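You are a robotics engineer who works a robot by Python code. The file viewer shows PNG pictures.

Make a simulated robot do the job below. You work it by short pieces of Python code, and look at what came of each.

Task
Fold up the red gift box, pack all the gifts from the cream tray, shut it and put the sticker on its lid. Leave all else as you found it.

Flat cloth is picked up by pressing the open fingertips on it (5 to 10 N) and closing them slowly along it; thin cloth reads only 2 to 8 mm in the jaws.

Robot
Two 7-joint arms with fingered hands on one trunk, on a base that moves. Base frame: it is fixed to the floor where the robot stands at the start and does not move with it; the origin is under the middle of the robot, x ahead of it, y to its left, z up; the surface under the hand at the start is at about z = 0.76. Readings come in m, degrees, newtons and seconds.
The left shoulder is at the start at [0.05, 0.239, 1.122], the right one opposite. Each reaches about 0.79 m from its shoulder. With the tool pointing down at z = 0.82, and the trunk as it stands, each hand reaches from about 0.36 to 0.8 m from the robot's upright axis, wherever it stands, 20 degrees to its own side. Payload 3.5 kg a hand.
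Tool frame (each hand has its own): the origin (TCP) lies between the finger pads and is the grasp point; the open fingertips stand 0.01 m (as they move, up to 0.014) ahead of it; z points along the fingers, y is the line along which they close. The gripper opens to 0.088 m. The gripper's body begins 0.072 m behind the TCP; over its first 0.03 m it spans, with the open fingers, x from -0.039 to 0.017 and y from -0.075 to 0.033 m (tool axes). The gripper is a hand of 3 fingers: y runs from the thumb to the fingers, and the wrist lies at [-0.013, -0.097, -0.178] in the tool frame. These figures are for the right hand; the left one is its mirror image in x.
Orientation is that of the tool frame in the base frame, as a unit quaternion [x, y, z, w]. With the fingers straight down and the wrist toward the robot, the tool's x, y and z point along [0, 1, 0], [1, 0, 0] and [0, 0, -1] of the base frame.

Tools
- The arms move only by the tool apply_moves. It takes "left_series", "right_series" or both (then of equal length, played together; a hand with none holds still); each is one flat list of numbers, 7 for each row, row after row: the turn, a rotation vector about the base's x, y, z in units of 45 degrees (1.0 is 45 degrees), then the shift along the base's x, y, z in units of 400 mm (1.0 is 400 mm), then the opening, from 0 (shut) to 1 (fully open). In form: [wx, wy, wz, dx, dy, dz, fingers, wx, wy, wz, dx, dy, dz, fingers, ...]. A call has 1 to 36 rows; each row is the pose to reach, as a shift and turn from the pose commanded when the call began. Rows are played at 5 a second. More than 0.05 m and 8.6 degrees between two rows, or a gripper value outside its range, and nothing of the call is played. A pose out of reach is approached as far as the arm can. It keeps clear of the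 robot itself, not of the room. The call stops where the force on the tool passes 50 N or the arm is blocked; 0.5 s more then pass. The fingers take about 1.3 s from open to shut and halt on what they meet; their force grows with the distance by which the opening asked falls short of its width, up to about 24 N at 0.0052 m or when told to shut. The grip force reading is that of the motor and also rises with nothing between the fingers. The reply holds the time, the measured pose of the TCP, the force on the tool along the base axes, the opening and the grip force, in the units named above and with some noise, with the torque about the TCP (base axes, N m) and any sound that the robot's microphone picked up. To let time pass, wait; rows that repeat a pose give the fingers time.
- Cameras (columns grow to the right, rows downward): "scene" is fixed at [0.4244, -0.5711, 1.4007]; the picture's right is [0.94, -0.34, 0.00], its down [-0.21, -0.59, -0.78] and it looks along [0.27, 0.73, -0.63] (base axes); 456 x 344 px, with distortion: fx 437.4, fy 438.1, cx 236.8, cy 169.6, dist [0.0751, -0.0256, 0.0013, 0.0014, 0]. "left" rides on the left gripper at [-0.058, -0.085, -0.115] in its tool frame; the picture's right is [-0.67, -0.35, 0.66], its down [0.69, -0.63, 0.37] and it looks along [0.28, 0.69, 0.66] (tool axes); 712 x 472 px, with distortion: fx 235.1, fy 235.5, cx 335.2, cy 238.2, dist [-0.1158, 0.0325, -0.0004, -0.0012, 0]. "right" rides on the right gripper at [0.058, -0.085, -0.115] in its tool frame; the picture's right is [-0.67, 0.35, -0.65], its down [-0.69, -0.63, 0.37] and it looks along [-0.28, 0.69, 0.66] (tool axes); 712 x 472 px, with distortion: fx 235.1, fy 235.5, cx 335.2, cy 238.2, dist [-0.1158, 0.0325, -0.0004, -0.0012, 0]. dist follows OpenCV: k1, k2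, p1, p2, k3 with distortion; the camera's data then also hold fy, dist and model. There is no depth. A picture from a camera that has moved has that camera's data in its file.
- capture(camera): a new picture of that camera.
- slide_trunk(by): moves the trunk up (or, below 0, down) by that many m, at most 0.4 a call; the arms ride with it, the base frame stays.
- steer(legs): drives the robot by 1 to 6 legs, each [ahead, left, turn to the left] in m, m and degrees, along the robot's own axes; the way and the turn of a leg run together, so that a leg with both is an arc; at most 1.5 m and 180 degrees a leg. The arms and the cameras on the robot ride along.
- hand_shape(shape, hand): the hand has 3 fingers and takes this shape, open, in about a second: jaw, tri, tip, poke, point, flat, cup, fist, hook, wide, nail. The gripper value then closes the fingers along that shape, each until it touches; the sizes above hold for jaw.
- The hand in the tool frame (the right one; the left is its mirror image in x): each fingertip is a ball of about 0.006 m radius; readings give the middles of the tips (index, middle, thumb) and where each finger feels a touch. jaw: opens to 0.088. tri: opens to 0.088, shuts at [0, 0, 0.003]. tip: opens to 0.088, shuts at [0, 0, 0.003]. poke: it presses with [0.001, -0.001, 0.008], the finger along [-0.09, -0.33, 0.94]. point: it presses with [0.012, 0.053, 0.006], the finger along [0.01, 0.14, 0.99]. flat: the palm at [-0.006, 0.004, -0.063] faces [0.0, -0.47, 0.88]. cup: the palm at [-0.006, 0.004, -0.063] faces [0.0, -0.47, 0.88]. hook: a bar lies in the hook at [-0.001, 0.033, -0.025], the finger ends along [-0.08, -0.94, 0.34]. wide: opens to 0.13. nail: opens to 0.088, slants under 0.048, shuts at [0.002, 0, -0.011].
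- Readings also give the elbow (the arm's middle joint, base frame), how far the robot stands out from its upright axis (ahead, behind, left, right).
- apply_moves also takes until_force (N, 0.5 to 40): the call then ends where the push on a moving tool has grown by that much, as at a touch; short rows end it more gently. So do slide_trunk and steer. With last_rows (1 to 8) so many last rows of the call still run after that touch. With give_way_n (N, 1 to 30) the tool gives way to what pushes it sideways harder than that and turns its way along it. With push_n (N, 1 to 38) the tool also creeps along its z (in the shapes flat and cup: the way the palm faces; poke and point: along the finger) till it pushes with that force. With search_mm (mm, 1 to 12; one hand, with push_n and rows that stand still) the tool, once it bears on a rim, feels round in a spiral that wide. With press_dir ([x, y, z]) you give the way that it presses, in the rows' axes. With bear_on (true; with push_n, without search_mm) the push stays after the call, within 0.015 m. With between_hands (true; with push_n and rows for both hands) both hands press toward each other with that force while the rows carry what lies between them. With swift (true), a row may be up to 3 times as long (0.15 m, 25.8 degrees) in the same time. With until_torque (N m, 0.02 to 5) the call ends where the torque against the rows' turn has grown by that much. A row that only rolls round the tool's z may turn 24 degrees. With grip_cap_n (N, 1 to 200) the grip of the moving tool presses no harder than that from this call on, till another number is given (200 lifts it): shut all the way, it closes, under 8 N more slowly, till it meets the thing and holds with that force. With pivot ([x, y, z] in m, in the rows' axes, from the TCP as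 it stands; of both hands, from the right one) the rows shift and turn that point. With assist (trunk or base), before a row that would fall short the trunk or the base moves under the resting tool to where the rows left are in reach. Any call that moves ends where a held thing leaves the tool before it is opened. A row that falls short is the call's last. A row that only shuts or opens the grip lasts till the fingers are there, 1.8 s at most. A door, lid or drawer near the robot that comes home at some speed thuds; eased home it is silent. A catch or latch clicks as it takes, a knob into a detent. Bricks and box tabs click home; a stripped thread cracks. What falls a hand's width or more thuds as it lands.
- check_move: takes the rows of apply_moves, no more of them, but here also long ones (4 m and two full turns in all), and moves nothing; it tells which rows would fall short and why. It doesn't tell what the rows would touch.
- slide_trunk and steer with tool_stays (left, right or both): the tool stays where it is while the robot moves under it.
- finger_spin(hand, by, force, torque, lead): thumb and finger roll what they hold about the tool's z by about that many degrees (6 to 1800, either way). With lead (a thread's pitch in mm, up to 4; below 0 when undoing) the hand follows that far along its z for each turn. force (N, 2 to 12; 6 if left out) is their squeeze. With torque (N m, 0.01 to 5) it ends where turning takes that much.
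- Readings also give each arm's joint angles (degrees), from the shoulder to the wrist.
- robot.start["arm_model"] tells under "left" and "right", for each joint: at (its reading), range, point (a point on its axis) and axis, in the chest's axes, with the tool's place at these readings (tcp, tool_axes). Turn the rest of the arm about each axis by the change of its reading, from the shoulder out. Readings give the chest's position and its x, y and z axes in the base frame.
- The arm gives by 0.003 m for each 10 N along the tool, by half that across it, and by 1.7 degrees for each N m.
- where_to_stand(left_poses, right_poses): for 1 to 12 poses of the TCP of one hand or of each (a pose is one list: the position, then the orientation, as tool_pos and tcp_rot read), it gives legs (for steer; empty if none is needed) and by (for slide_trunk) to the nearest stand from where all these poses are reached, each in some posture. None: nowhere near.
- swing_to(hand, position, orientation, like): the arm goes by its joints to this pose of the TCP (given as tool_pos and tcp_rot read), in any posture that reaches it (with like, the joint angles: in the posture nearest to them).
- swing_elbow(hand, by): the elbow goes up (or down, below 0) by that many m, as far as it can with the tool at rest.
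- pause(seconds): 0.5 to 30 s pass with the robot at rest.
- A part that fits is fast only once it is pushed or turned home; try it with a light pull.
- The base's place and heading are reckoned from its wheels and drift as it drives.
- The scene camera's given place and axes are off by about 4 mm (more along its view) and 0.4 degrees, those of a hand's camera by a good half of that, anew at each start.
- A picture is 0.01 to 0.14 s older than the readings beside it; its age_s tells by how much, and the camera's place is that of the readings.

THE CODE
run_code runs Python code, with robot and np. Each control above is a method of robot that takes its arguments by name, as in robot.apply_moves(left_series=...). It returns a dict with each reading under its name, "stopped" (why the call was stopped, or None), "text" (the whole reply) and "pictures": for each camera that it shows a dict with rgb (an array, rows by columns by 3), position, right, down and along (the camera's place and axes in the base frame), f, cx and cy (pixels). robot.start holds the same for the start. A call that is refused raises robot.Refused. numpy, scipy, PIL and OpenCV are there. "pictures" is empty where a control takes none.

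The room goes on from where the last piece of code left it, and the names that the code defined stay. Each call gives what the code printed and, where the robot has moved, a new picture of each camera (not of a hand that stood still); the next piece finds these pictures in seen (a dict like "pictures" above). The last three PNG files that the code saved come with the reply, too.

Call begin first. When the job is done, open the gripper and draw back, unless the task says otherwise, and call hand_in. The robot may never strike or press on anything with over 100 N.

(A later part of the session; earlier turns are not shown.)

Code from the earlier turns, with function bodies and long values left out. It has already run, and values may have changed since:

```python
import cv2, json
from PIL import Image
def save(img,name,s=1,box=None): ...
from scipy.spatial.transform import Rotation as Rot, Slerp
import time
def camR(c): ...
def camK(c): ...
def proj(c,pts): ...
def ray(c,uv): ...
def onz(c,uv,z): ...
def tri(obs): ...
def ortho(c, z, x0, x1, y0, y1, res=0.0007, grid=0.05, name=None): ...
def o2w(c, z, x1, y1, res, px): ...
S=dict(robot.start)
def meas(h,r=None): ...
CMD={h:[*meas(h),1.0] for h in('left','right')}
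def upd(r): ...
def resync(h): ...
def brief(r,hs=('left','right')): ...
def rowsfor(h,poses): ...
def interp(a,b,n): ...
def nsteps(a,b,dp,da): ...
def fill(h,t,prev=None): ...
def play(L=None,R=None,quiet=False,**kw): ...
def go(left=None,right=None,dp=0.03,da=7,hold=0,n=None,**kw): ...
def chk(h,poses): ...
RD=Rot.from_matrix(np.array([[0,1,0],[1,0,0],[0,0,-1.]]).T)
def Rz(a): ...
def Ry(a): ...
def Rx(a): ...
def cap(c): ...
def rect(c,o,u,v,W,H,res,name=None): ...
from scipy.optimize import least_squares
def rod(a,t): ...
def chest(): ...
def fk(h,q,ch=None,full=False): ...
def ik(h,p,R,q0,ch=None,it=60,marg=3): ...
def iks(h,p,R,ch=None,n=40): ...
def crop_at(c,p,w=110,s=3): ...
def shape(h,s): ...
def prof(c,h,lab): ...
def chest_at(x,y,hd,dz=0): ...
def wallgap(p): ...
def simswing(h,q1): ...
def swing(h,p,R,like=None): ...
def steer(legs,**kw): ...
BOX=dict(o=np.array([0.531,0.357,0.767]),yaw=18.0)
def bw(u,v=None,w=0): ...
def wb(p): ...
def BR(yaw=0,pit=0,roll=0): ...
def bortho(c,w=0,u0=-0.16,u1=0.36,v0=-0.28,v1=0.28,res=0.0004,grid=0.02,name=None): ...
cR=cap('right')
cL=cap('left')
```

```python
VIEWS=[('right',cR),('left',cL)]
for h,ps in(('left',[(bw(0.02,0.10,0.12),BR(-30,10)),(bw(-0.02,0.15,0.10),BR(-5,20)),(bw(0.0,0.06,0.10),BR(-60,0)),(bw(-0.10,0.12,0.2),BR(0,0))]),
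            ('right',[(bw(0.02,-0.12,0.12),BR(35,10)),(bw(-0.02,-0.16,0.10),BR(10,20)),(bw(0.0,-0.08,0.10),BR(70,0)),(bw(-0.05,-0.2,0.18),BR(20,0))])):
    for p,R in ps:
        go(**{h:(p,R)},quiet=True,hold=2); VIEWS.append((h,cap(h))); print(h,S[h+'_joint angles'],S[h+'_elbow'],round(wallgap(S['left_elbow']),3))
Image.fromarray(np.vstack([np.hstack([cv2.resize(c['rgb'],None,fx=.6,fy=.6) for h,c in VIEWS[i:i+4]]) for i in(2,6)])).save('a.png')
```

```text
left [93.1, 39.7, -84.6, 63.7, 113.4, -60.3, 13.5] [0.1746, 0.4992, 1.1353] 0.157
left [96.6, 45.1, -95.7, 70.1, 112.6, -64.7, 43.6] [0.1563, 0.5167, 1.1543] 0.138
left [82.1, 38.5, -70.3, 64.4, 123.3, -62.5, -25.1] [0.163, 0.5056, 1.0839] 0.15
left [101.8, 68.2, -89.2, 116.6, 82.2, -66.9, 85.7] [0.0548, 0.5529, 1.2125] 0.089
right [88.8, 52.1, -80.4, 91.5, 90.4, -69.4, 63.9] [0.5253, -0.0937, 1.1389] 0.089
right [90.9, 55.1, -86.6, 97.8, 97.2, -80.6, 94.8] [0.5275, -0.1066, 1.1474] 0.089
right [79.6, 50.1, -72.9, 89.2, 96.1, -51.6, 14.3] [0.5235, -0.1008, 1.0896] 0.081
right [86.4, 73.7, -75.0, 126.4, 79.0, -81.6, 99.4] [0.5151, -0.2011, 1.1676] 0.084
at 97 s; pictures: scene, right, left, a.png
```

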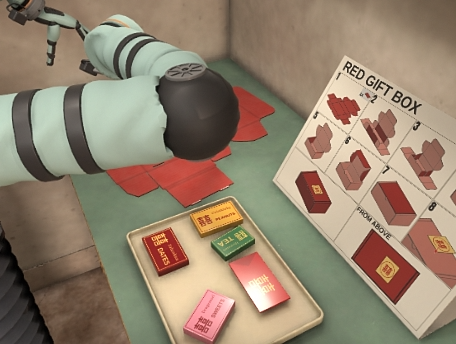

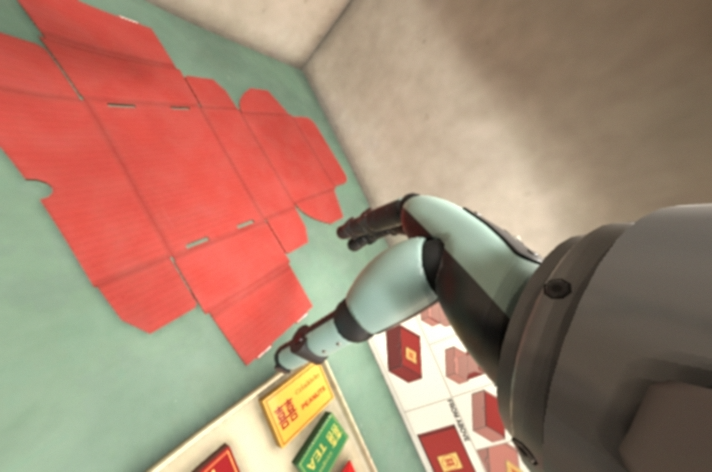

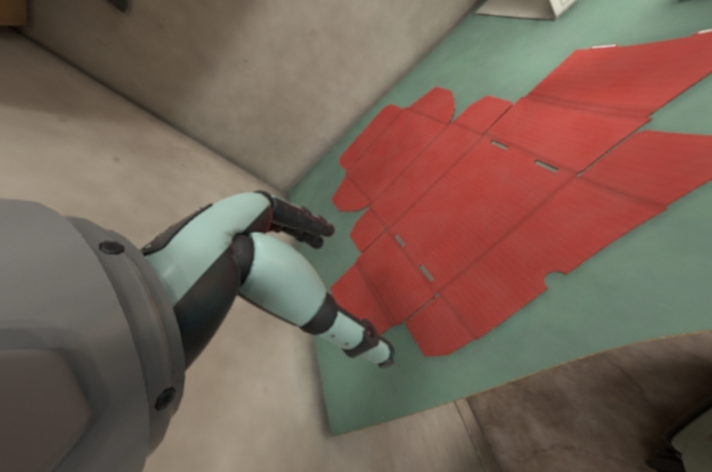

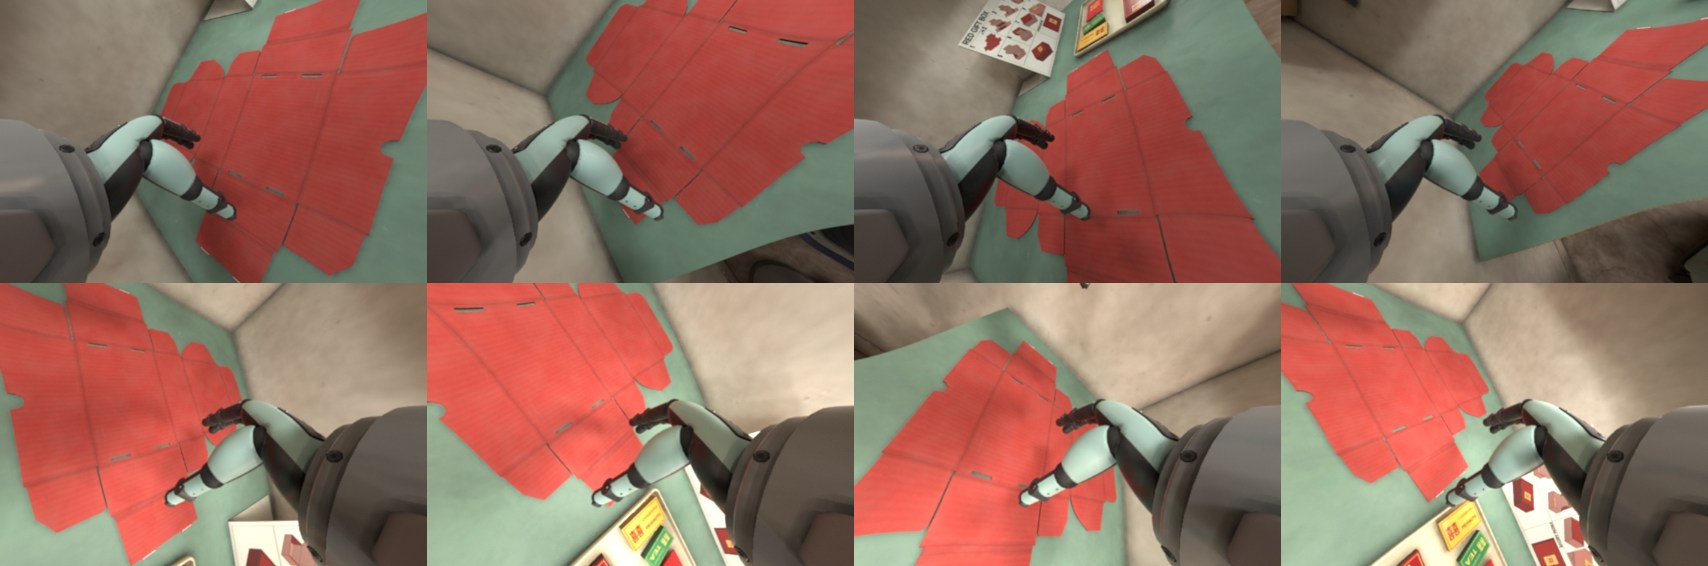

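```python
from scipy.ndimage import map_coordinates, gaussian_filter
# panels: name:(parent, hinge point(u,v), outward dir(u,v), polygon in flat mm)
PAN={}
PAN['base']=(None,None,None,[(-68.5,-108.5),(68.5,-108.5),(68.5,108.5),(-68.5,108.5)])
PAN['F']=('base',(-68.5,0),(-1,0),[(-68.5,-105),(-140,-105),(-140,-11),(-130,-4),(-130,4),(-140,11),(-140,105),(-68.5,105)])
PAN['B']=('base',(68.5,0),(1,0),[(68.5,-105),(141,-105),(141,105),(68.5,105)])
PAN['lid']=('B',(142,0),(1,0),[(142,-95.5),(275,-95.5),(275,95.5),(142,95.5)])
PAN['T']=('lid',(275,0),(1,0),[(275,-92),(322,-92),(334,-86),(340,-74),(340,74),(334,86),(322,92),(275,92)])
for s,n in((1,'L'),(-1,'R')):
    PAN['eF'+n]=('F',(0,s*105),(0,s),[(-72,s*105),(-72,s*166),(-75,s*169),(-123,s*169),(-135,s*144),(-138,s*105)])
    PAN['eB'+n]=('B',(0,s*105),(0,s),[(72,s*105),(72,s*166),(75,s*169),(123,s*169),(135,s*144),(138,s*105)])
    PAN['S'+n]=('base',(0,s*108.5),(0,s),[(-69.5,s*108.5),(-69.5,s*181),(69.5,s*181),(69.5,s*108.5)])
    PAN['s'+n]=('S'+n,(0,s*181),(0,s),[(-65.5,s*181),(-65.5,s*188.5),(65.5,s*188.5),(65.5,s*181)])
    PAN['I'+n]=('s'+n,(0,s*188.5),(0,s),[(-65.5,s*188.5),(-63,s*258),(63,s*258),(65.5,s*188.5)])
    PAN['D'+n]=('lid',(0,s*95.5),(0,s),[(143,s*95.5),(146,s*108),(155,s*123),(175,s*143),(202,s*160),(247,s*160),(268,s*95.5)])
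ANG={k:0.0 for k in PAN}
def ptf(k,A):
    par,hp,d,_=PAN[k]
    if par is None: return np.eye(3),np.zeros(3)
    R,t=ptf(par,A); hp=np.array([hp[0],hp[1],0])/1000; ax=np.cross([d[0],d[1],0],[0,0,1.])
    Q=rod(ax,np.radians(A.get(k,0))); return R@Q,t+R@(hp-Q@hp)
def pp(k,uv,A=None,n=0.0):
    "box-frame point of flat (u,v) mm on panel k; n = mm toward inside face"
    R,t=ptf(k,ANG if A is None else A); uv=np.atleast_2d(np.array(uv,float)); q=np.c_[uv,np.full(len(uv),n)]/1000
    o=q@R.T+t; return o[0] if len(o)==1 else o
CAL={k:np.zeros(6) for k in('left','right','scene')}
def cc(c,name,x=None):
    x=CAL[name] if x is None else x
    M=Rot.from_matrix(camR(c).T).as_matrix().T
    d=dict(c); d['position']=c['position']+M.T@x[:3]; M2=Rot.from_rotvec(x[3:]).as_matrix()@M
    d['right'],d['down'],d['along']=M2; d['name']=name; return d
def redness(c):
    f=c['rgb'].astype(float); return gaussian_filter((f[...,0]-f[...,1])/(f[...,0]+f[...,1]+10),0.5)
EDG=[((-140,-100),(-140,-15),(-1,0)),((-140,100),(-140,15),(-1,0)),((340,-70),(340,70),(1,0))]
for s in(1,-1):
    EDG+=[((-78,s*169),(-120,s*169),(0,s)),((78,s*169),(120,s*169),(0,s)),((-18,s*258),(18,s*258),(0,s)),((-65.2,s*195),(-63.2,s*253),(-1,0)),((65.2,s*195),(63.2,s*253),(1,0)),((282,s*92),(320,s*92),(0,s)),((207,s*160),(243,s*160),(0,s))]
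def flatw(uv,bx): 
    uv=np.atleast_2d(uv)*bx[4]/1000; return np.array(bx[:3])+Rz(bx[3]).apply(np.c_[uv,np.zeros(len(uv))])
def collect(bx):
    obs=[]
    for vi,(h,c0) in enumerate(VIEWS):
        c=cc(c0,h); red=redness(c)
        for ei,(a,b,n) in enumerate(EDG):
            a=np.array(a,float);b=np.array(b,float);n=np.array(n,float)
            for t in np.linspace(0,1,6):
                q=a+t*(b-a); ss=np.linspace(-8,8,65); uv=proj(c,flatw(q+ss[:,None]*n,bx))
                if uv.min()<4 or uv[:,0].max()>c['rgb'].shape[1]-5 or uv[:,1].max()>c['rgb'].shape[0]-5: continue
                pr=map_coordinates(red,[uv[:,1],uv[:,0]],order=1)
                if pr[:6].mean()<0.25 or pr[-6:].mean()>-0.02: continue
                mid=(pr[:6].mean()+pr[-6:].mean())/2; i=np.argmax(pr<mid)
                f=(pr[i-1]-mid)/(pr[i-1]-pr[i]); obs.append((vi,ei,q,n,uv[i-1]+f*(uv[i]-uv[i-1]),(b-a)/np.linalg.norm(b-a)))
    return obs
bx=np.array([0.531,0.357,0.767,18,1.0]); eo=np.zeros(len(EDG))
for it in range(3):
    obs=collect(bx)
    G={}
    for o in obs: G.setdefault(o[0],[]).append(o)
    def res(x):
        out=[]
        for vi,os_ in G.items():
            h,c0=VIEWS[vi]; c=cc(c0,h,x[5:11] if h=='left' else x[11:17])
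            q=np.array([o[2]+o[3]*x[17+o[1]] for o in os_]); tg=np.array([o[5] for o in os_]); m=np.array([o[4] for o in os_])
            p0=proj(c,flatw(q,x)); p1=proj(c,flatw(q+tg,x)); d=p1-p0; d/=np.linalg.norm(d,axis=1,keepdims=True)
            out.append(d[:,0]*(m-p0)[:,1]-d[:,1]*(m-p0)[:,0])
        pri=np.r_[x[5:8]/0.0025,x[8:11]/0.005,x[11:14]/0.0025,x[14:17]/0.005,x[17:]/0.7]*1.5
        return np.r_[np.concatenate(out),pri]
    sol=least_squares(res,np.r_[bx,CAL['left'],CAL['right'],eo],loss='soft_l1',x_scale='jac')
    bx=sol.x[:5]; CAL['left']=sol.x[5:11]; CAL['right']=sol.x[11:17]; eo=sol.x[17:]
    print(len(obs),np.sqrt(np.mean(sol.fun[:len(obs)]**2)),bx.round(4),CAL['left'].round(4),CAL['right'].round(4),eo.round(1))
```

```text
588 0.3662708981316857 [ 0.5319  0.3591  0.7671 18.1281  1.0072] [-0.0017  0.0012 -0.0035  0.0025  0.0005  0.003 ] [ 0.0021 -0.0006 -0.0002 -0.001  -0.004   0.0041] [ 0.8  0.8  0.3  0.  -0.5 -0.   0.   0.3 -0.3 -0.2 -0.1 -0.2 -0.3 -0.
  0.4 -0.1 -0.1]
627 0.3368842018922202 [ 0.5319  0.3592  0.7671 18.1822  1.0082] [-0.0017  0.0014 -0.0037  0.0026  0.001   0.0041] [ 0.0022 -0.0008 -0.0006 -0.001  -0.0049  0.0052] [ 0.8  0.8  0.1  0.  -0.4 -0.1 -0.   0.4 -0.2 -0.1 -0.1 -0.1 -0.2 -0.
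  0.5 -0.1 -0.1]
626 0.3337736785809025 [ 0.5319  0.3592  0.7672 18.2001  1.0083] [-0.0017  0.0016 -0.0039  0.0023  0.0015  0.0047] [ 0.0023 -0.0009 -0.0007 -0.0009 -0.0051  0.0056] [ 0.8  0.8  0.   0.1 -0.4 -0.1 -0.1  0.4 -0.1 -0.  -0.1 -0.1 -0.2 -0.1
  0.6 -0.1 -0. ]
at 97 s; pictures: none, as the robot has not moved
```

```python
SC=1.008
for k,(par,hp,d,poly) in list(PAN.items()):
    PAN[k]=(par,None if hp is None else (hp[0]*SC,hp[1]*SC),d,[(a*SC,b*SC) for a,b in poly])
BOX.update(o=np.array([0.5319,0.3592,0.7672]),yaw=18.2)
def cap(n):
    r=robot.capture(camera=n); return cc(r['pictures'][n],n)
def overlay(c,A=None,s=2,ks=None,box=None,col=(0,255,255)):
    im=cv2.resize(np.ascontiguousarray(c['rgb']),None,fx=s,fy=s,interpolation=cv2.INTER_CUBIC)
    for k in ks or PAN:
        po=np.array(PAN[k][3]); po=np.r_[po,po[:1]]
        d=np.concatenate([np.linspace(po[i],po[i+1],8) for i in range(len(po)-1)])
        uv=proj(c,bw(pp(k,d,A)))
        for a,b in zip(uv[:-1],uv[1:]):
            if min(a.min(),b.min())>-500 and max(a.max(),b.max())<2000: cv2.line(im,tuple(((a+.5)*s-.5).round().astype(int).tolist()),tuple(((b+.5)*s-.5).round().astype(int).tolist()),col,1,cv2.LINE_AA)
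    if box: im=im[int(box[1]*s):int(box[3]*s),int(box[0]*s):int(box[2]*s)]
    return im
def sv(im,n='a.png'): Image.fromarray(np.ascontiguousarray(im)).save(n)
def look(hs=('left','right'),A=None,s=2,ks=None):
    global C
    C={h:cap(h) for h in hs}
    for h,n in zip(hs,('a.png','b.png','c.png')): sv(overlay(C[h],A,s,ks),n)
steer([[-0.009,-0.018,0]])
go(left=(bw(0.015,0.05,0.04),BR(-65),0.4),hold=2)
r=go(left=(bw(0.015,0.05,-0.005),),dp=0.003,until_force=3)
print(S['left_fingertips'],wb(meas('left')[0]))
r=robot.pause(seconds=1);upd(r);brief(r,['left'])
```

```text
t=97.9 stop=None
 l p=[0.4006, 0.4202, 0.9679] F=[-0.5, 0.3, 0.4] M=[0.02, 0.0, -0.01] op=0.0877 gf=0.1 elb=[0.0538, 0.538, 1.2111]
 r p=[0.5463, 0.1307, 0.9468] F=[0.1, -0.1, 0.2] M=[-0.01, -0.01, 0.06] op=0.0865 gf=0.0 elb=[0.5159, -0.2183, 1.1686]
[0.0315, 0.0162, 33.0] gap 0.10316468560000001
t=101.2 stop=None
 l p=[0.5298, 0.412, 0.8064] F=[0.0, 0.1, 1.0] M=[-0.03, 0.02, -0.01] op=0.0362 gf=0.1 elb=[0.1937, 0.443, 1.0506]
  left joints allow a turn about the tool's z of: [10.0, -30.0]
t=104.3 stop=stopped in row 13 (left hand): the force on the tool changed by as much as was asked; the commanded pose now lies on the row's line, as far along as the tool got
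 l p=[0.5301, 0.4116, 0.7731] F=[0.2, 0.2, 1.2] M=[-0.03, 0.01, -0.01] op=0.0359 gf=0.1 elb=[0.1997, 0.4252, 1.0293]
  left_touch: [-, [0.0073, 0.0223, 0.0089], -] | left joints allow a turn about the tool's z of: [0.0, -30.0] | stopped in row 13 (left hand): the force on the tool changed by as much as was asked; the commanded pose now lies on the row's line, as far along as the tool got
[[-0.005, 0.0228, 0.0028], [0.0092, 0.0231, 0.0034], [-0.0002, -0.0246, 0.0018]] [0.0146564  0.05034074 0.0059    ]
t=105.3 stop=None
 l p=[0.5306, 0.4127, 0.7726] F=[-0.4, 0.1, 1.8] M=[-0.02, -0.02, 0.03] op=0.0359 gf=0.1 elb=[0.2037, 0.423, 1.0317]
  left_touch: [-, [0.0062, 0.0223, 0.0098], -]
at 105 s; pictures: scene, right, left
```

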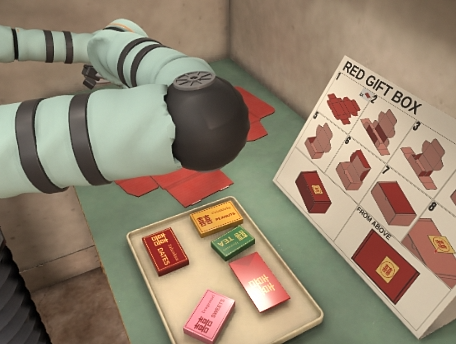

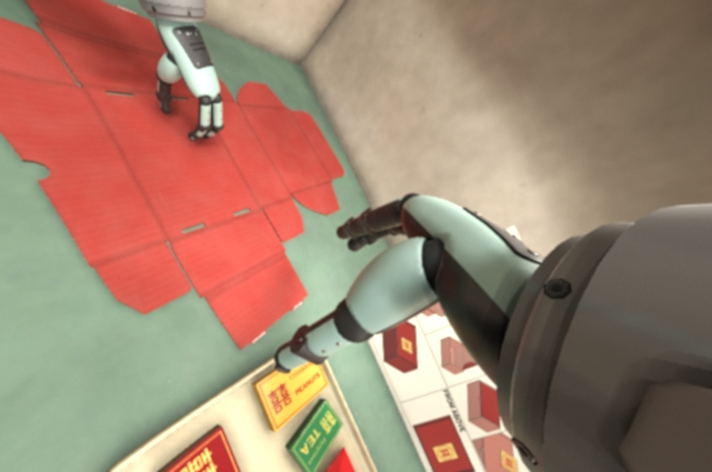

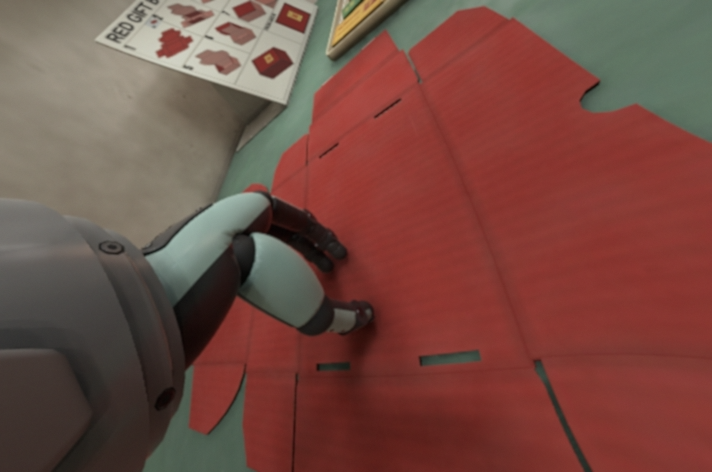

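```python
print(S['left_joint angles'])
go(left=(CMD['left'][0]+[0,0,-0.002],),hold=3)
shape('right','nail')
def tipw(h,i):
    p,Q=meas(h); return p+Q.apply(S[h+'_fingertips'][i])
def at(pt,R,tp): return np.array(pt)-R.apply(tp)
THN=np.array([0.001,-0.029,-0.011])
RN=BR(5,-7)
go(right=(at(bw(-0.158,-0.05,0.04),RN,THN),RN,0.5),hold=2)
print(S['right_fingertips'],S['right_joint angles'])
r=go(right=(at(bw(-0.158,-0.05,-0.005),RN,THN),),dp=0.003,until_force=2)
r=robot.pause(seconds=0.6);upd(r);brief(r)
print(tipw('right',2),wb(tipw('right',2)))
C={h:cap(h) for h in('left','right')}
sv(crop_at(C['right'],tipw('right',2),110,5),'a.png')
```

```text
[77.5, 22.3, -65.9, 33.0, 129.7, -67.5, -50.8]
t=106.2 stop=None
 l p=[0.5308, 0.4126, 0.7724] F=[-0.1, -0.1, 4.8] M=[-0.06, -0.01, -0.05] op=0.0359 gf=0.0 elb=[0.2017, 0.4228, 1.0312]
  left_touch: [[-0.0084, 0.0246, 0.0098], [0.0079, 0.0213, 0.0097], [-0.0045, -0.0275, 0.0101]] | left joints allow a turn about the tool's z of: [0.0, -30.0]
t=110.2 stop=None
 r p=[0.4258, 0.2733, 0.7989] F=[0.7, -0.6, -0.5] M=[-0.02, 0.05, -0.05] op=0.0424 gf=0.1 elb=[0.4859, -0.0072, 1.043]
  left_touch: [-, [0.0071, 0.0228, 0.0099], [-0.0034, -0.0266, 0.0099]] | right joints allow a turn about the tool's z of: [20.0, -210.0]
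[[0.0006, 0.0275, -0.0102], [-0.0075, -0.0029, -0.0392], [0.0001, -0.0286, -0.0105]] [80.3, 25.7, -88.5, 105.4, 65.5, -114.3, 150.4]
t=113.7 stop=stopped in row 15 (right hand): the force on the tool changed by as much as was asked; the commanded pose now lies on the row's line, as far along as the tool got
 r p=[0.425, 0.2748, 0.7588] F=[1.0, -0.3, 0.1] M=[0.0, -0.01, 0.0] op=0.0426 gf=0.0 elb=[0.4789, -0.0028, 1.0241]
  left_touch: [[-0.007, 0.0248, 0.0104], -, -] | right joints allow a turn about the tool's z of: [50.0, -220.0] | stopped in row 15 (right hand): the force on the tool changed by as much as was asked; the commanded pose now lies on the row's line, as far along as the tool got
t=114.3 stop=None
 l p=[0.5299, 0.4136, 0.7733] F=[0.3, 1.0, 0.0] M=[0.02, 0.0, 0.02] op=0.0359 gf=0.0 elb=[0.2012, 0.4246, 1.0336]
 r p=[0.4248, 0.2748, 0.7589] F=[0.2, 0.2, -0.1] M=[-0.02, -0.02, 0.03] op=0.0426 gf=0.0 elb=[0.476, -0.0062, 1.0197]
  left_touch: [[-0.0075, 0.025, 0.0104], -, -]
[0.3974798  0.26320714 0.7657871 ] [-0.15767736 -0.04920641 -0.0014129 ]
at 114 s; pictures: scene, right, a.png
```

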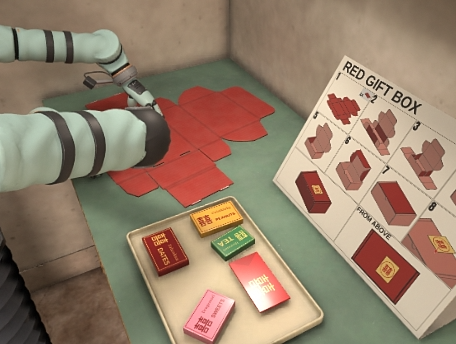

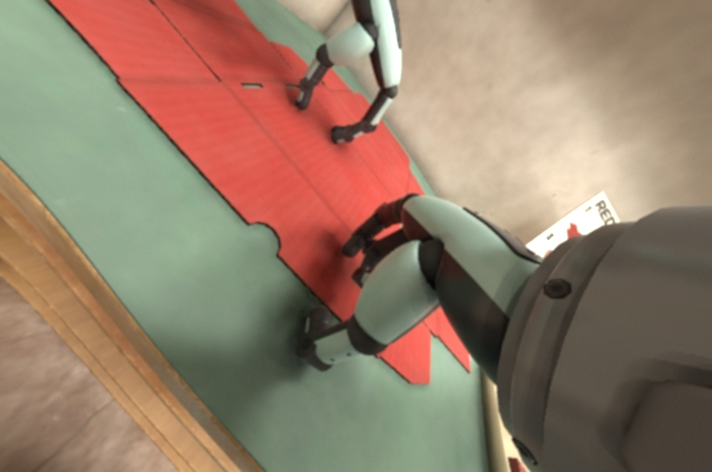

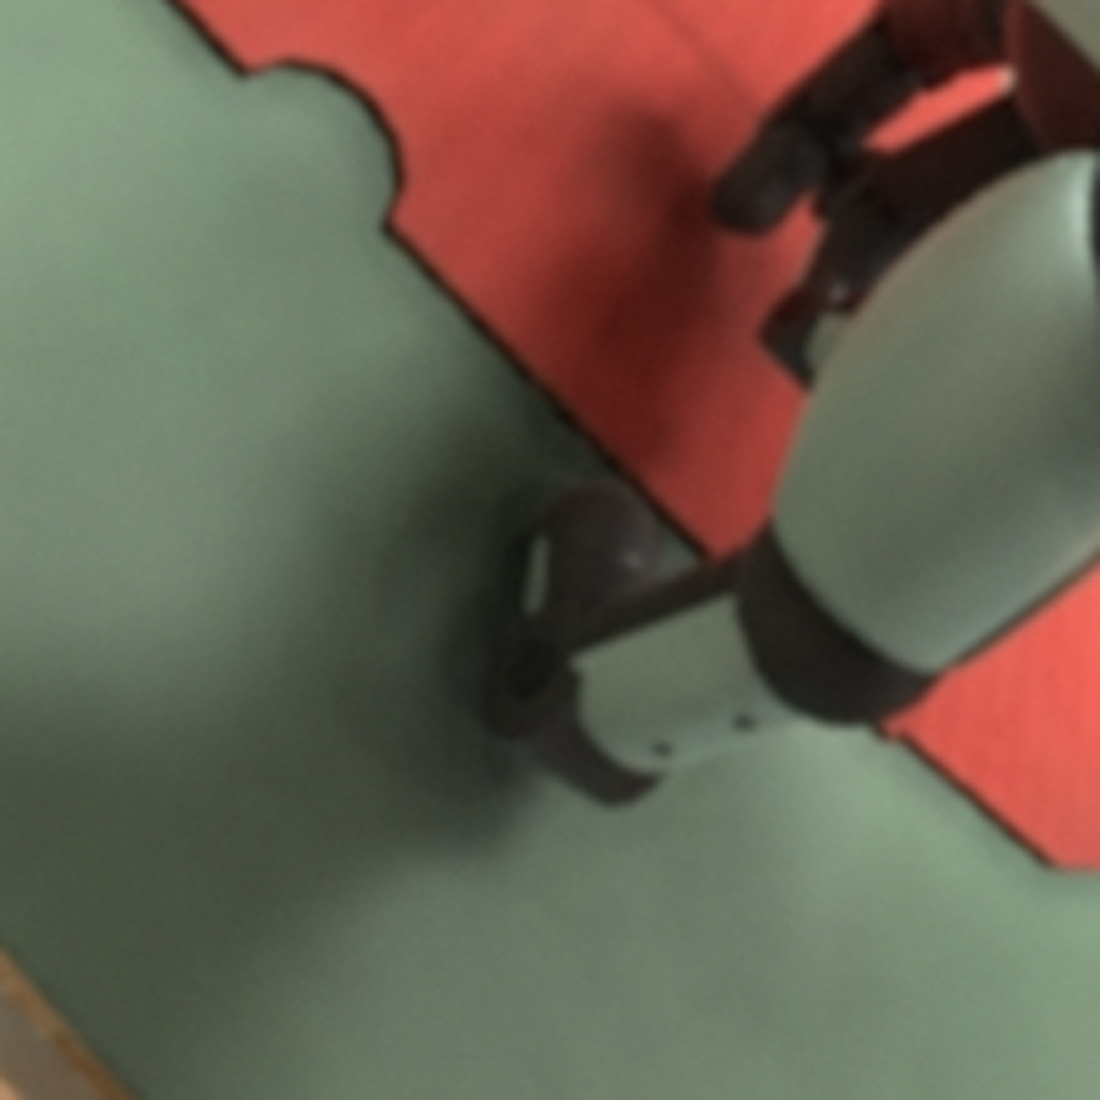

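```python
resync('left')
go(left=(CMD['left'][0]+[0,0,0.02],),right=(CMD['right'][0]+[0,0,0.02],),quiet=True)
def trunk(by,**kw):
    r=robot.slide_trunk(by=by,**kw); upd(r); resync('left'); resync('right'); brief(r); print(S['chest position'],S['chest axes'],S['trunk travel left (down, up)'],S['left_joint angles'],S['right_joint angles'],'gap',round(wallgap(S['left_elbow']),3))
trunk(-0.07,tool_stays='both')
```

```text
t=116.8 stop=None
 l p=[0.5294, 0.4147, 0.7935] F=[-0.3, 0.2, -0.1] M=[0.0, -0.02, -0.05] op=0.0359 gf=0.0 elb=[0.182, 0.5047, 1.0059]
 r p=[0.425, 0.2761, 0.7799] F=[0.3, -0.1, 0.1] M=[0.03, -0.01, -0.02] op=0.0426 gf=0.0 elb=[0.5159, 0.014, 0.9885]
[0.077, 0.0453, 1.0524] [[0.8089, 0.5241, -0.2665], [-0.5439, 0.8392, -0.0004], [0.2234, 0.1453, 0.9638]] [-0.134, 0.32] [87.2, 41.2, -68.3, 65.4, 126.0, -66.9, -28.4] [89.8, 29.0, -83.7, 116.1, 80.4, -129.7, 161.0] gap 0.153
at 117 s; pictures: scene, right, left
```

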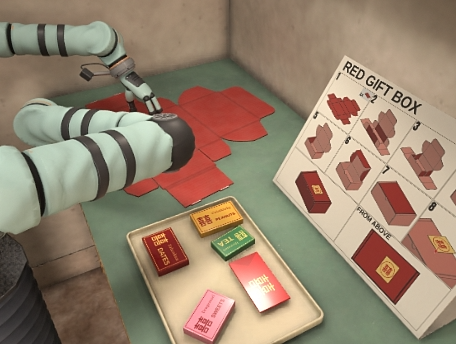

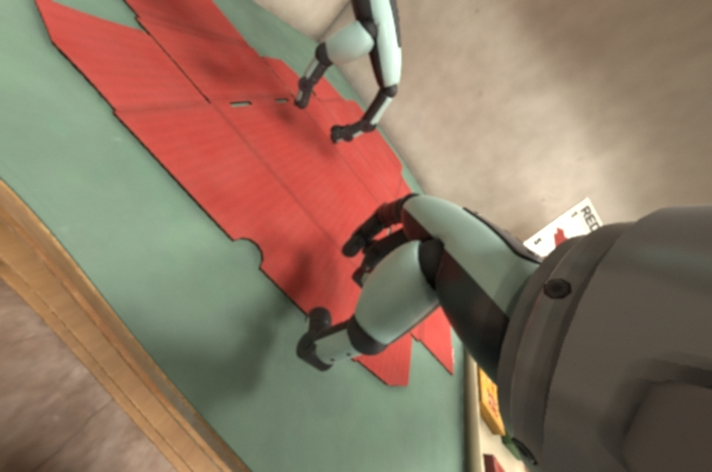

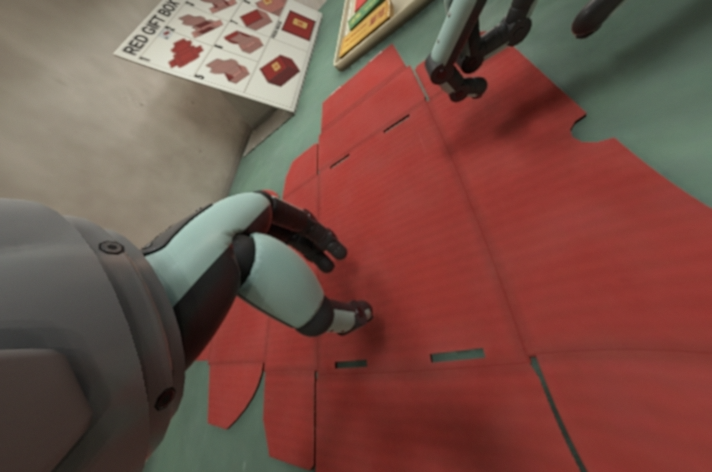

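```python
BOX['o'][2]=0.763
def press(h,f=8,n=5,**kw):
    return play(**{h[0].upper():[tuple(CMD[h])]*n},push_n=f,bear_on=True,**kw)
go(left=(bw(0.015,0.05,0.012),BR(-65),0.4),quiet=True)
press('left')
RN=BR(20,-6)
go(right=(at(bw(-0.158,-0.05,0.012),RN,THN),RN,0.5),quiet=True)
r=go(right=(at(bw(-0.158,-0.05,-0.005),RN,THN),),dp=0.003,until_force=2)
print(wb(tipw('right',2)))
r=go(right=(CMD['right'][0]+Rz(BOX['yaw']).apply([0.018,0,0]),),dp=0.002,push_n=2,press_dir=[0,0,-1])
brief(r);print(wb(tipw('right',2)),S['right_fingertips'])
C={h:cap(h) for h in('left','right')}
sv(crop_at(C['right'],tipw('right',2),110,4),'a.png')
```

```text
t=119.4 stop=None
 l p=[0.5334, 0.4097, 0.7725] F=[0.5, 0.2, 8.0] M=[0.12, 0.13, -0.02] op=0.0346 gf=0.0 elb=[0.1844, 0.4984, 0.993]
  left_touch: [-, [0.007, 0.0221, 0.0102], [-0.0022, -0.027, 0.01]] | left joints allow a turn about the tool's z of: [30.0, -170.0]
t=121.8 stop=stopped in row 4 (right hand): the force on the tool changed by as much as was asked; the commanded pose now lies on the row's line, as far along as the tool got
 r p=[0.4215, 0.279, 0.7583] F=[-0.5, 0.8, 0.6] M=[-0.02, 0.03, 0.01] op=0.0434 gf=0.0 elb=[0.5237, -0.0143, 0.9724]
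  left_touch: [[-0.0079, 0.0247, 0.0092], -, [-0.0045, -0.0268, 0.0091]] | right_touch: [-, -, [-0.0032, -0.0249, -0.004]] | right joints allow a turn about the tool's z of: [20.0, -70.0] | stopped in row 4 (right hand): the force on the tool changed by as much as was asked; the commanded pose now lies on the row's line, as far along as the tool got
[-0.15715507 -0.05173882  0.00331371]
t=124.1 stop=None
 r p=[0.4384, 0.2845, 0.7574] F=[-3.6, -2.9, 3.2] M=[-0.06, 0.05, -0.03] op=0.0439 gf=0.0 elb=[0.5276, -0.0228, 0.9742]
  left_touch: [-, -, [-0.0019, -0.0279, 0.0098]] | right_touch: [-, -, [-0.0032, -0.0246, -0.005]] | right joints allow a turn about the tool's z of: [30.0, -70.0]
t=124.1 stop=None
 l p=[0.5333, 0.4094, 0.7725] F=[0.9, 0.3, 9.2] M=[0.18, 0.15, -0.04] op=0.0352 gf=0.1 elb=[0.1875, 0.498, 0.9906]
 r p=[0.4384, 0.2845, 0.7574] F=[-3.6, -2.9, 3.2] M=[-0.06, 0.05, -0.03] op=0.0439 gf=0.0 elb=[0.5276, -0.0228, 0.9742]
  left_touch: [-, -, [-0.0019, -0.0279, 0.0098]] | right_touch: [-, -, [-0.0032, -0.0246, -0.005]] | right joints allow a turn about the tool's z of: [30.0, -70.0]
[-0.14045121 -0.0519589   0.00216085] [[0.0006, 0.0275, -0.0102], [-0.0075, -0.0029, -0.0392], [0.0, -0.0292, -0.0106]]
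at 124 s; pictures: scene, right, left, a.png
```

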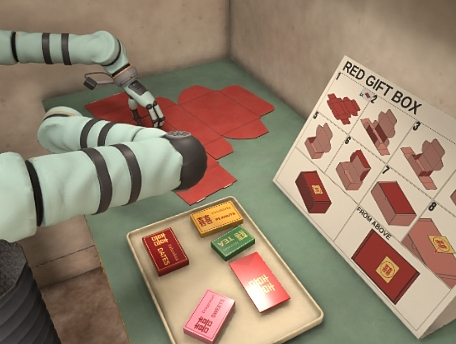

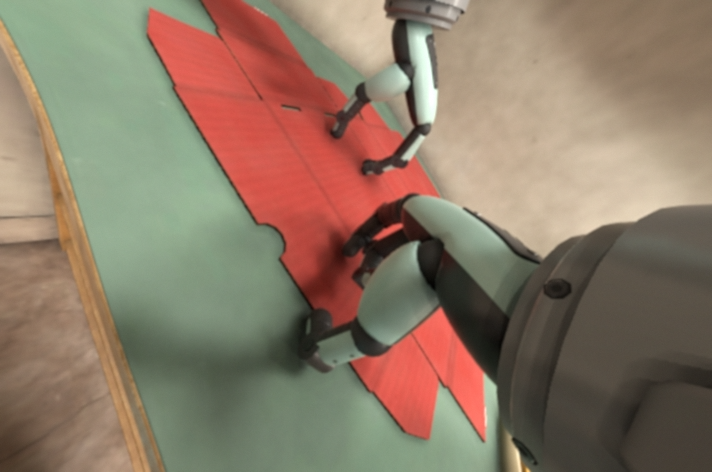

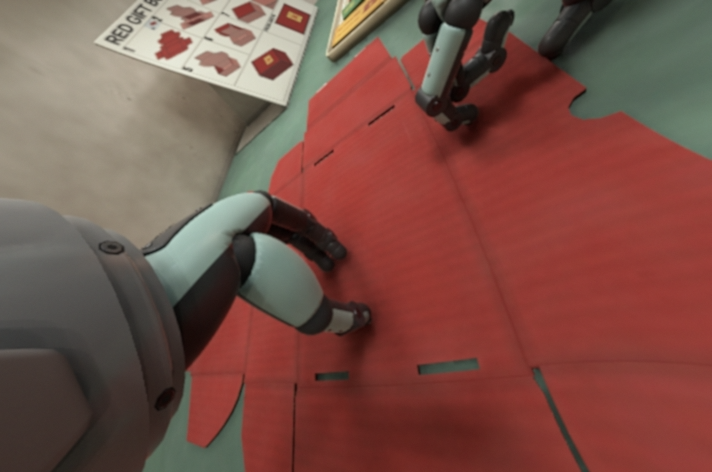

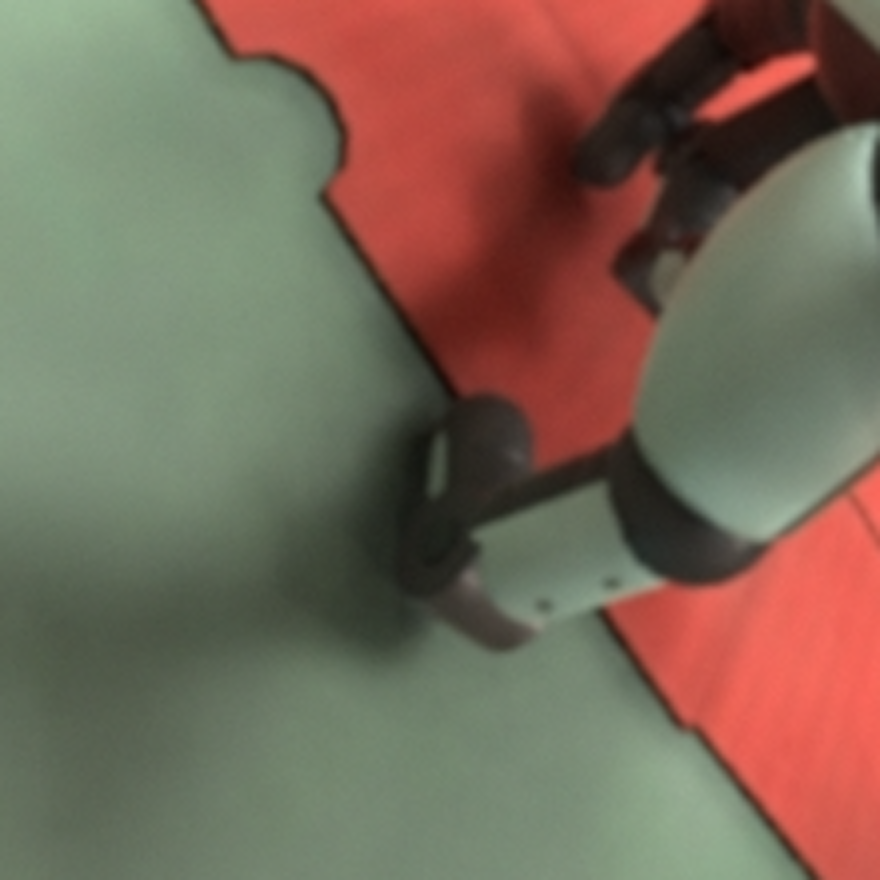

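```python
def bd(u,v,w): return Rz(BOX['yaw']).apply([u,v,w])
r=go(right=(CMD['right'][0]+bd(0.002,0,0.012),),dp=0.002,hold=3)
print(wb(tipw('right',2)),S['right_fingertips'])
look()
```

```text
t=126.6 stop=None
 r p=[0.4393, 0.2866, 0.769] F=[-0.4, 0.2, 0.2] M=[0.03, 0.02, 0.01] op=0.0433 gf=0.1 elb=[0.5288, -0.0223, 0.9797]
  left_touch: [[-0.0087, 0.0241, 0.0102], -, [-0.005, -0.0273, 0.0099]] | right joints allow a turn about the tool's z of: [30.0, -70.0]
[-0.13723019 -0.0490105   0.01553682] [[0.0006, 0.0275, -0.0102], [-0.0075, -0.0029, -0.0392], [0.0006, -0.027, -0.0122]]
at 127 s; pictures: scene, right, a.png, b.png
```

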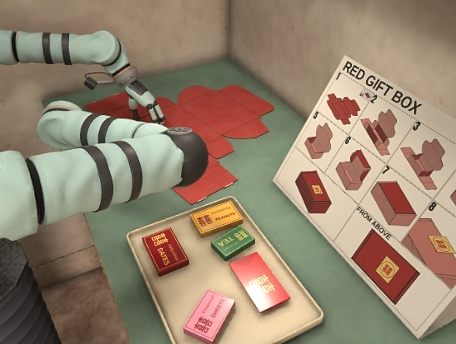

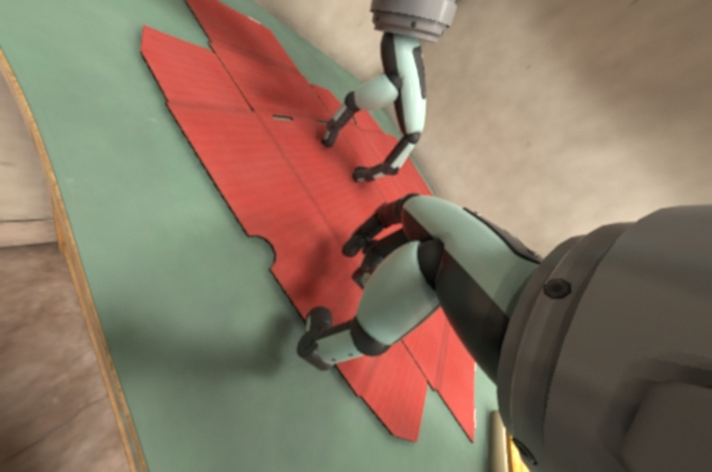

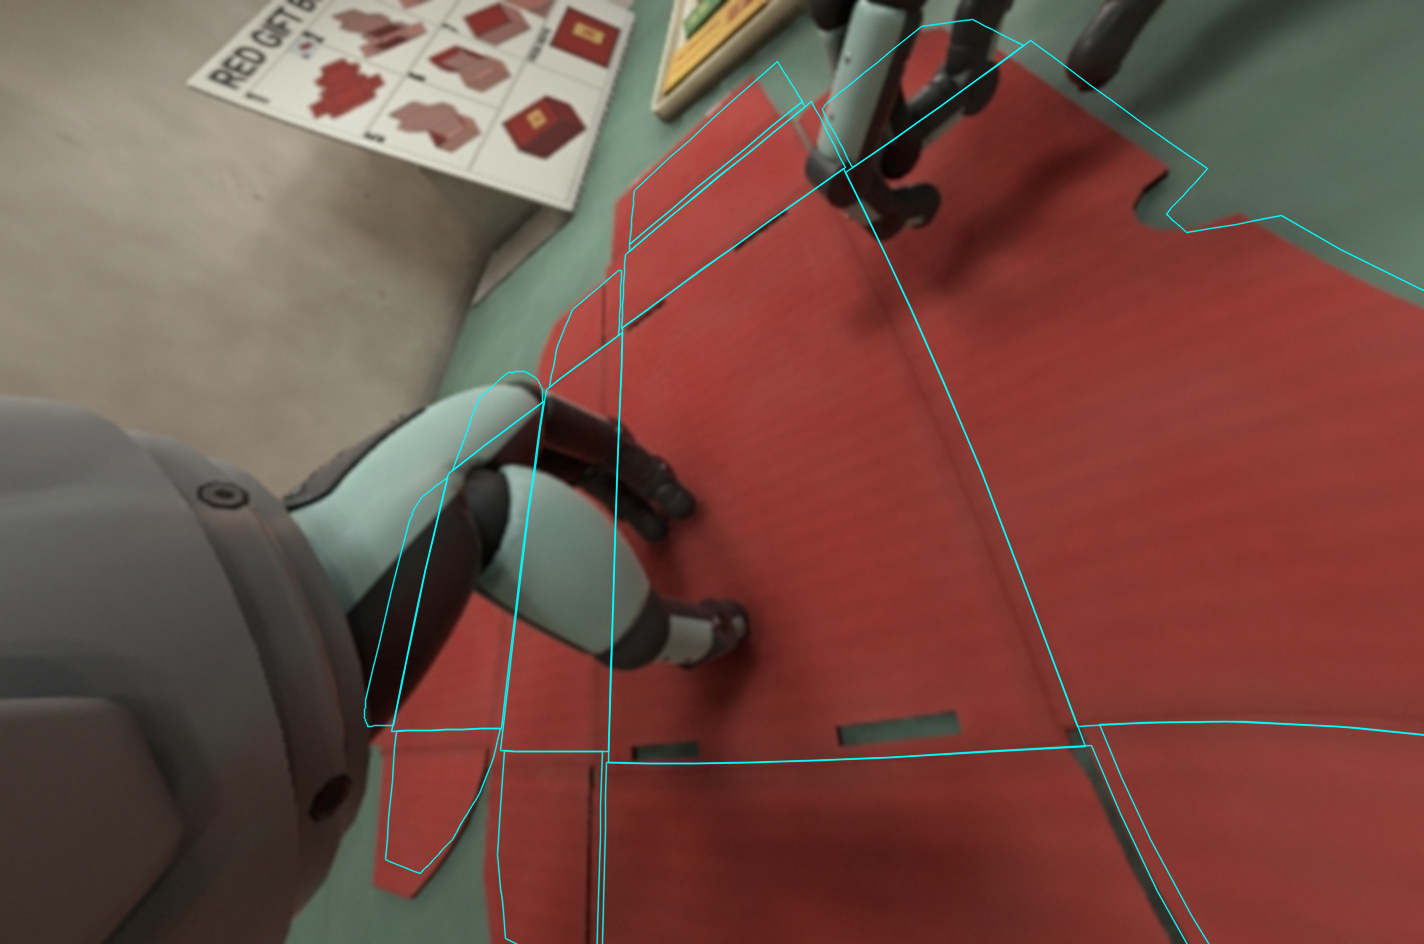

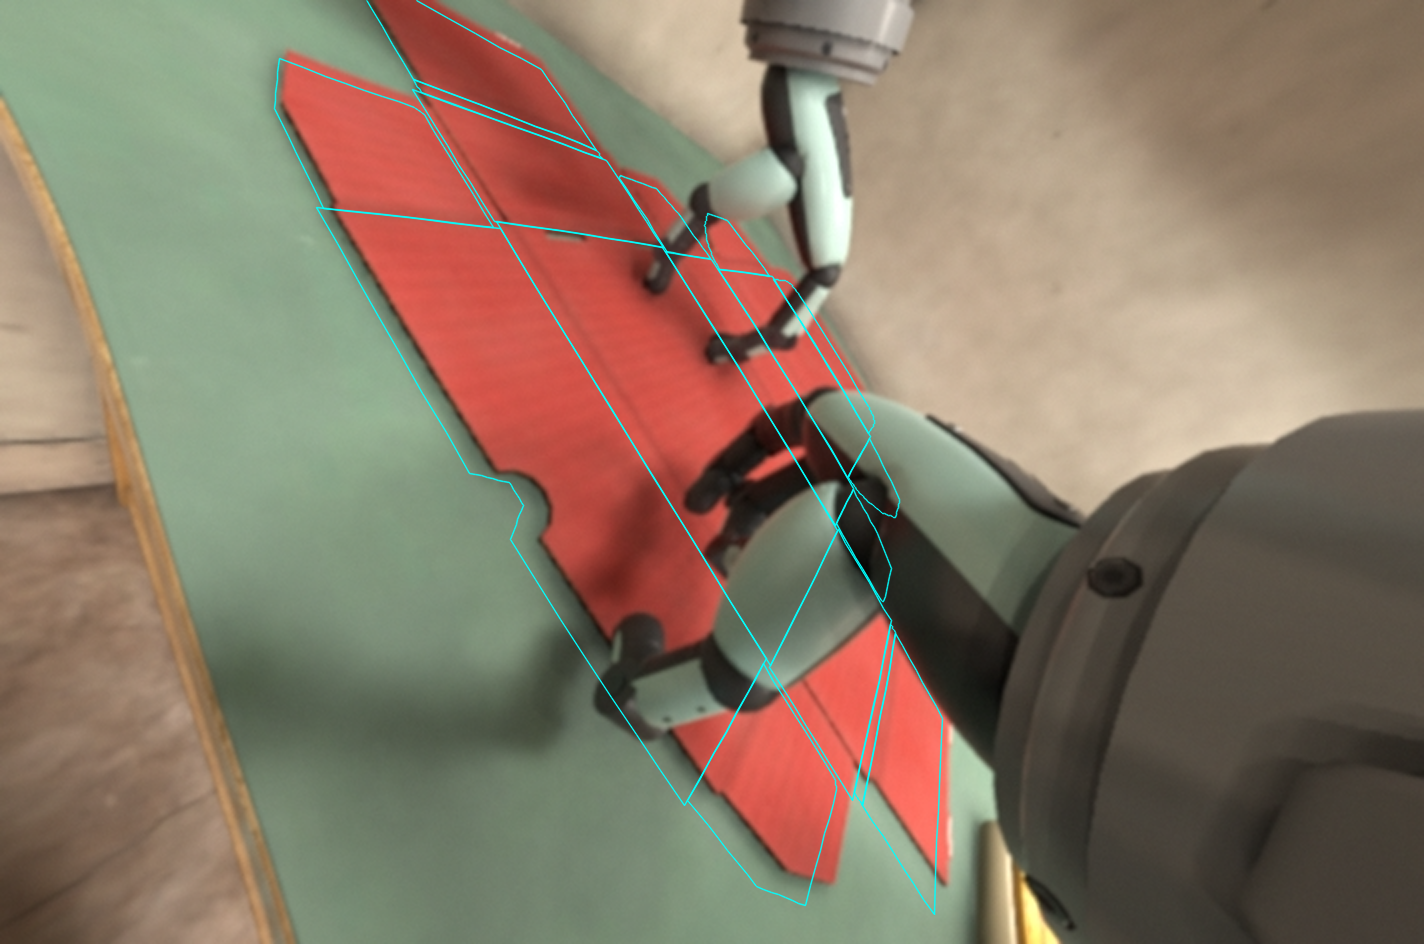

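```python
from scipy.optimize import minimize
DENS={}
for k in PAN:
    po=np.array(PAN[k][3]); po=np.r_[po,po[:1]]
    DENS[k]=np.concatenate([np.linspace(po[i],po[i+1],max(2,int(np.linalg.norm(po[i+1]-po[i])/20)+1))[:-1] for i in range(len(po)-1)])
OWN={'right':np.array([(712,200),(620,205),(540,250),(440,190),(400,195),(335,225),(340,290),(270,350),(280,378),(360,345),(440,300),(495,380),(505,472),(712,472)]),
     'left':np.array([(0,195),(80,205),(140,245),(230,185),(280,188),(350,235),(350,290),(400,345),(392,372),(310,335),(240,298),(190,375),(150,472),(0,472)])}
def classes(c):
    f=c['rgb'].astype(float); R_,G_,B_=f[...,0],f[...,1],f[...,2]; r=(R_-G_)/(R_+G_+10); I=f.mean(2)
    w=np.zeros(r.shape)
    w[(r>0.22)&(R_>45)]=1
    w[(r<-0.03)&(B_<0.93*G_)&(I>45)]=-1
    w[(r>0.02)&(r<0.13)&(B_<0.93*G_)&(I>60)]=-1
    if c['name'] in OWN:
        m=np.zeros(r.shape,np.uint8); cv2.fillPoly(m,[OWN[c['name']].astype(np.int32)],1); w[(m>0)&(w<0)]=0
    return gaussian_filter(w,1.0).astype(np.float32)
def render(c,A,o,yaw):
    m=np.zeros(c['rgb'].shape[:2],np.uint8); Z=Rz(yaw).as_matrix()
    for k in PAN:
        uv=proj(c,o+pp(k,DENS[k],A)@Z.T); uv=uv[uv[:,0]>-5000]
        if len(uv)>2: cv2.fillPoly(m,[(np.clip(uv,-3000,3000)*16).round().astype(np.int32)],255,cv2.LINE_AA,4)
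    return m
def fit(cs,keys=(),pose=True,apply=True,step=1.0,z=False):
    W=[classes(c) for c in cs]; keys=list(keys)
    def unpack(x):
        o=BOX['o'].copy(); yaw=BOX['yaw']; A=dict(ANG); i=0
        if pose: o[:2]+=x[:2]*0.003; yaw+=x[2]; i=3
        if z: o[2]+=x[i]*0.002; i+=1
        for j,k in enumerate(keys): A[k]+=x[i+j]*4
        return o,yaw,A
    def f(x):
        o,yaw,A=unpack(x); return -sum(float((render(c,A,o,yaw)*w).sum()) for c,w in zip(cs,W))/255
    n=len(keys)+(3 if pose else 0)+(1 if z else 0); x=np.zeros(n)
    for s in(2*step,0.7):
        r=minimize(f,x,method='Nelder-Mead',options=dict(initial_simplex=np.r_[[x],x+s*np.eye(n)],xatol=0.05,fatol=1,maxfev=120*n,adaptive=True)); x=r.x
    o,yaw,A=unpack(x); print('fit',o.round(4),round(yaw,2),{k:round(float(A[k]),1) for k in keys},'gain',round(f(np.zeros(n))-r.fun))
    if apply: BOX['o']=o; BOX['yaw']=yaw; ANG.update(A)
def show(s=2,ks=None):
    for h,n in zip(C,('a.png','b.png','c.png')): sv(overlay(C[h],None,s,ks),n)
t0=time.time(); fit(list(C.values()),z=True); print(time.time()-t0)
sv(np.hstack([overlay(C[h],s=1.3) for h in C]))
```

```text
fit [0.5366 0.3629 0.767 ] 19.92 {} gain 11125
3.531998634338379
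at 127 s; pictures: a.png
```

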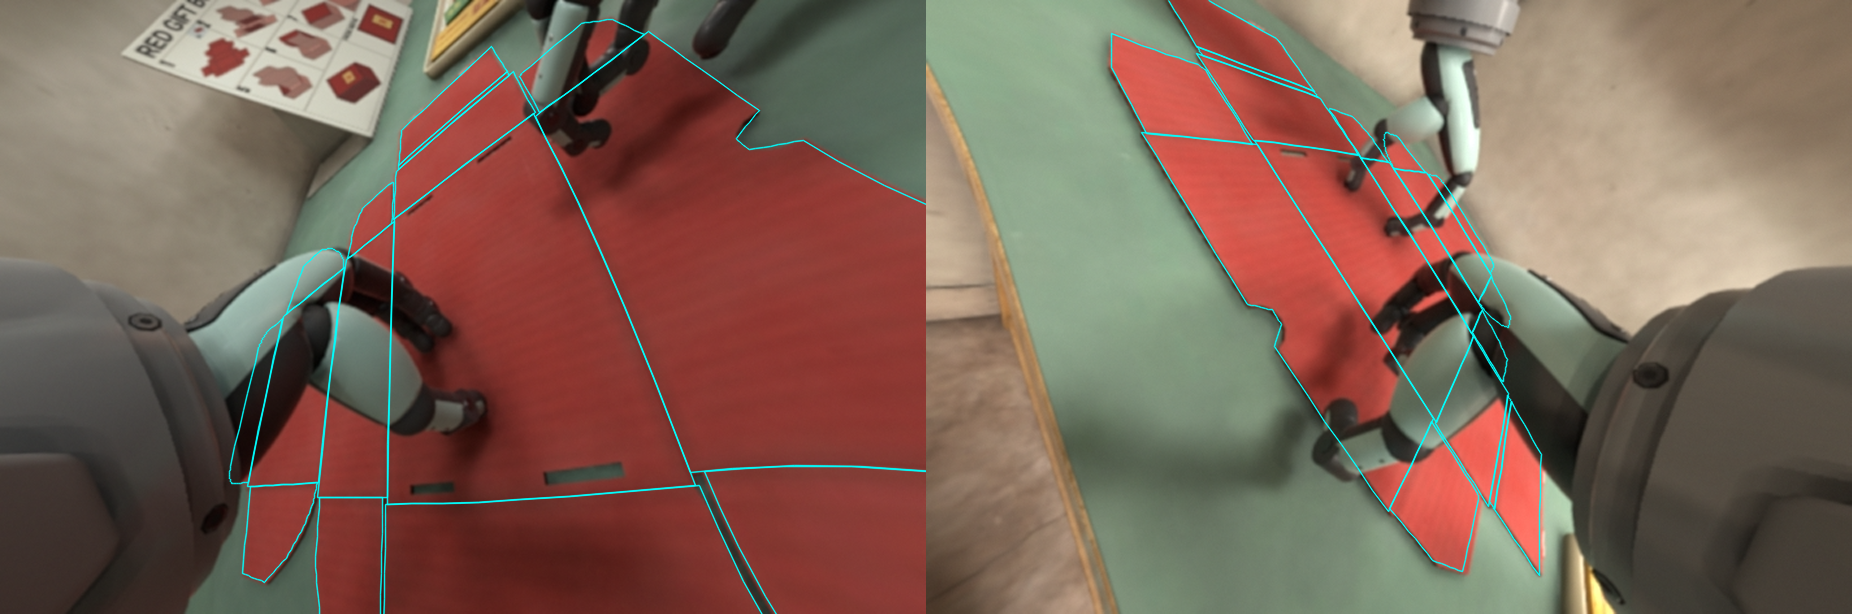

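```python
def tipcrop(c,h,w=45,s=8):
    ts=[tipw(h,i) for i in range(3)]; out=[]
    for t in (ts[0],ts[2]):
        im=crop_at(c,t,w,s); u0=proj(c,t).round()
        for tt in ts:
            uv=(proj(c,tt)-u0+w+0.5)*s; d=(tt-c['position'])@c['along']
            cv2.circle(im,tuple(uv.round().astype(int).tolist()),int(0.006*c['f']/d*s),(255,255,0),1)
        out.append(im)
    return np.hstack(out)
def bright(im,g=0.6): return (255*(im/255.)**g).astype(np.uint8)
sv(bright(np.vstack([np.hstack([tipcrop(C[c],h,28,8) for h in('left','right')]) for c in('left','right')])))
```

```text
at 127 s; pictures: a.png
```

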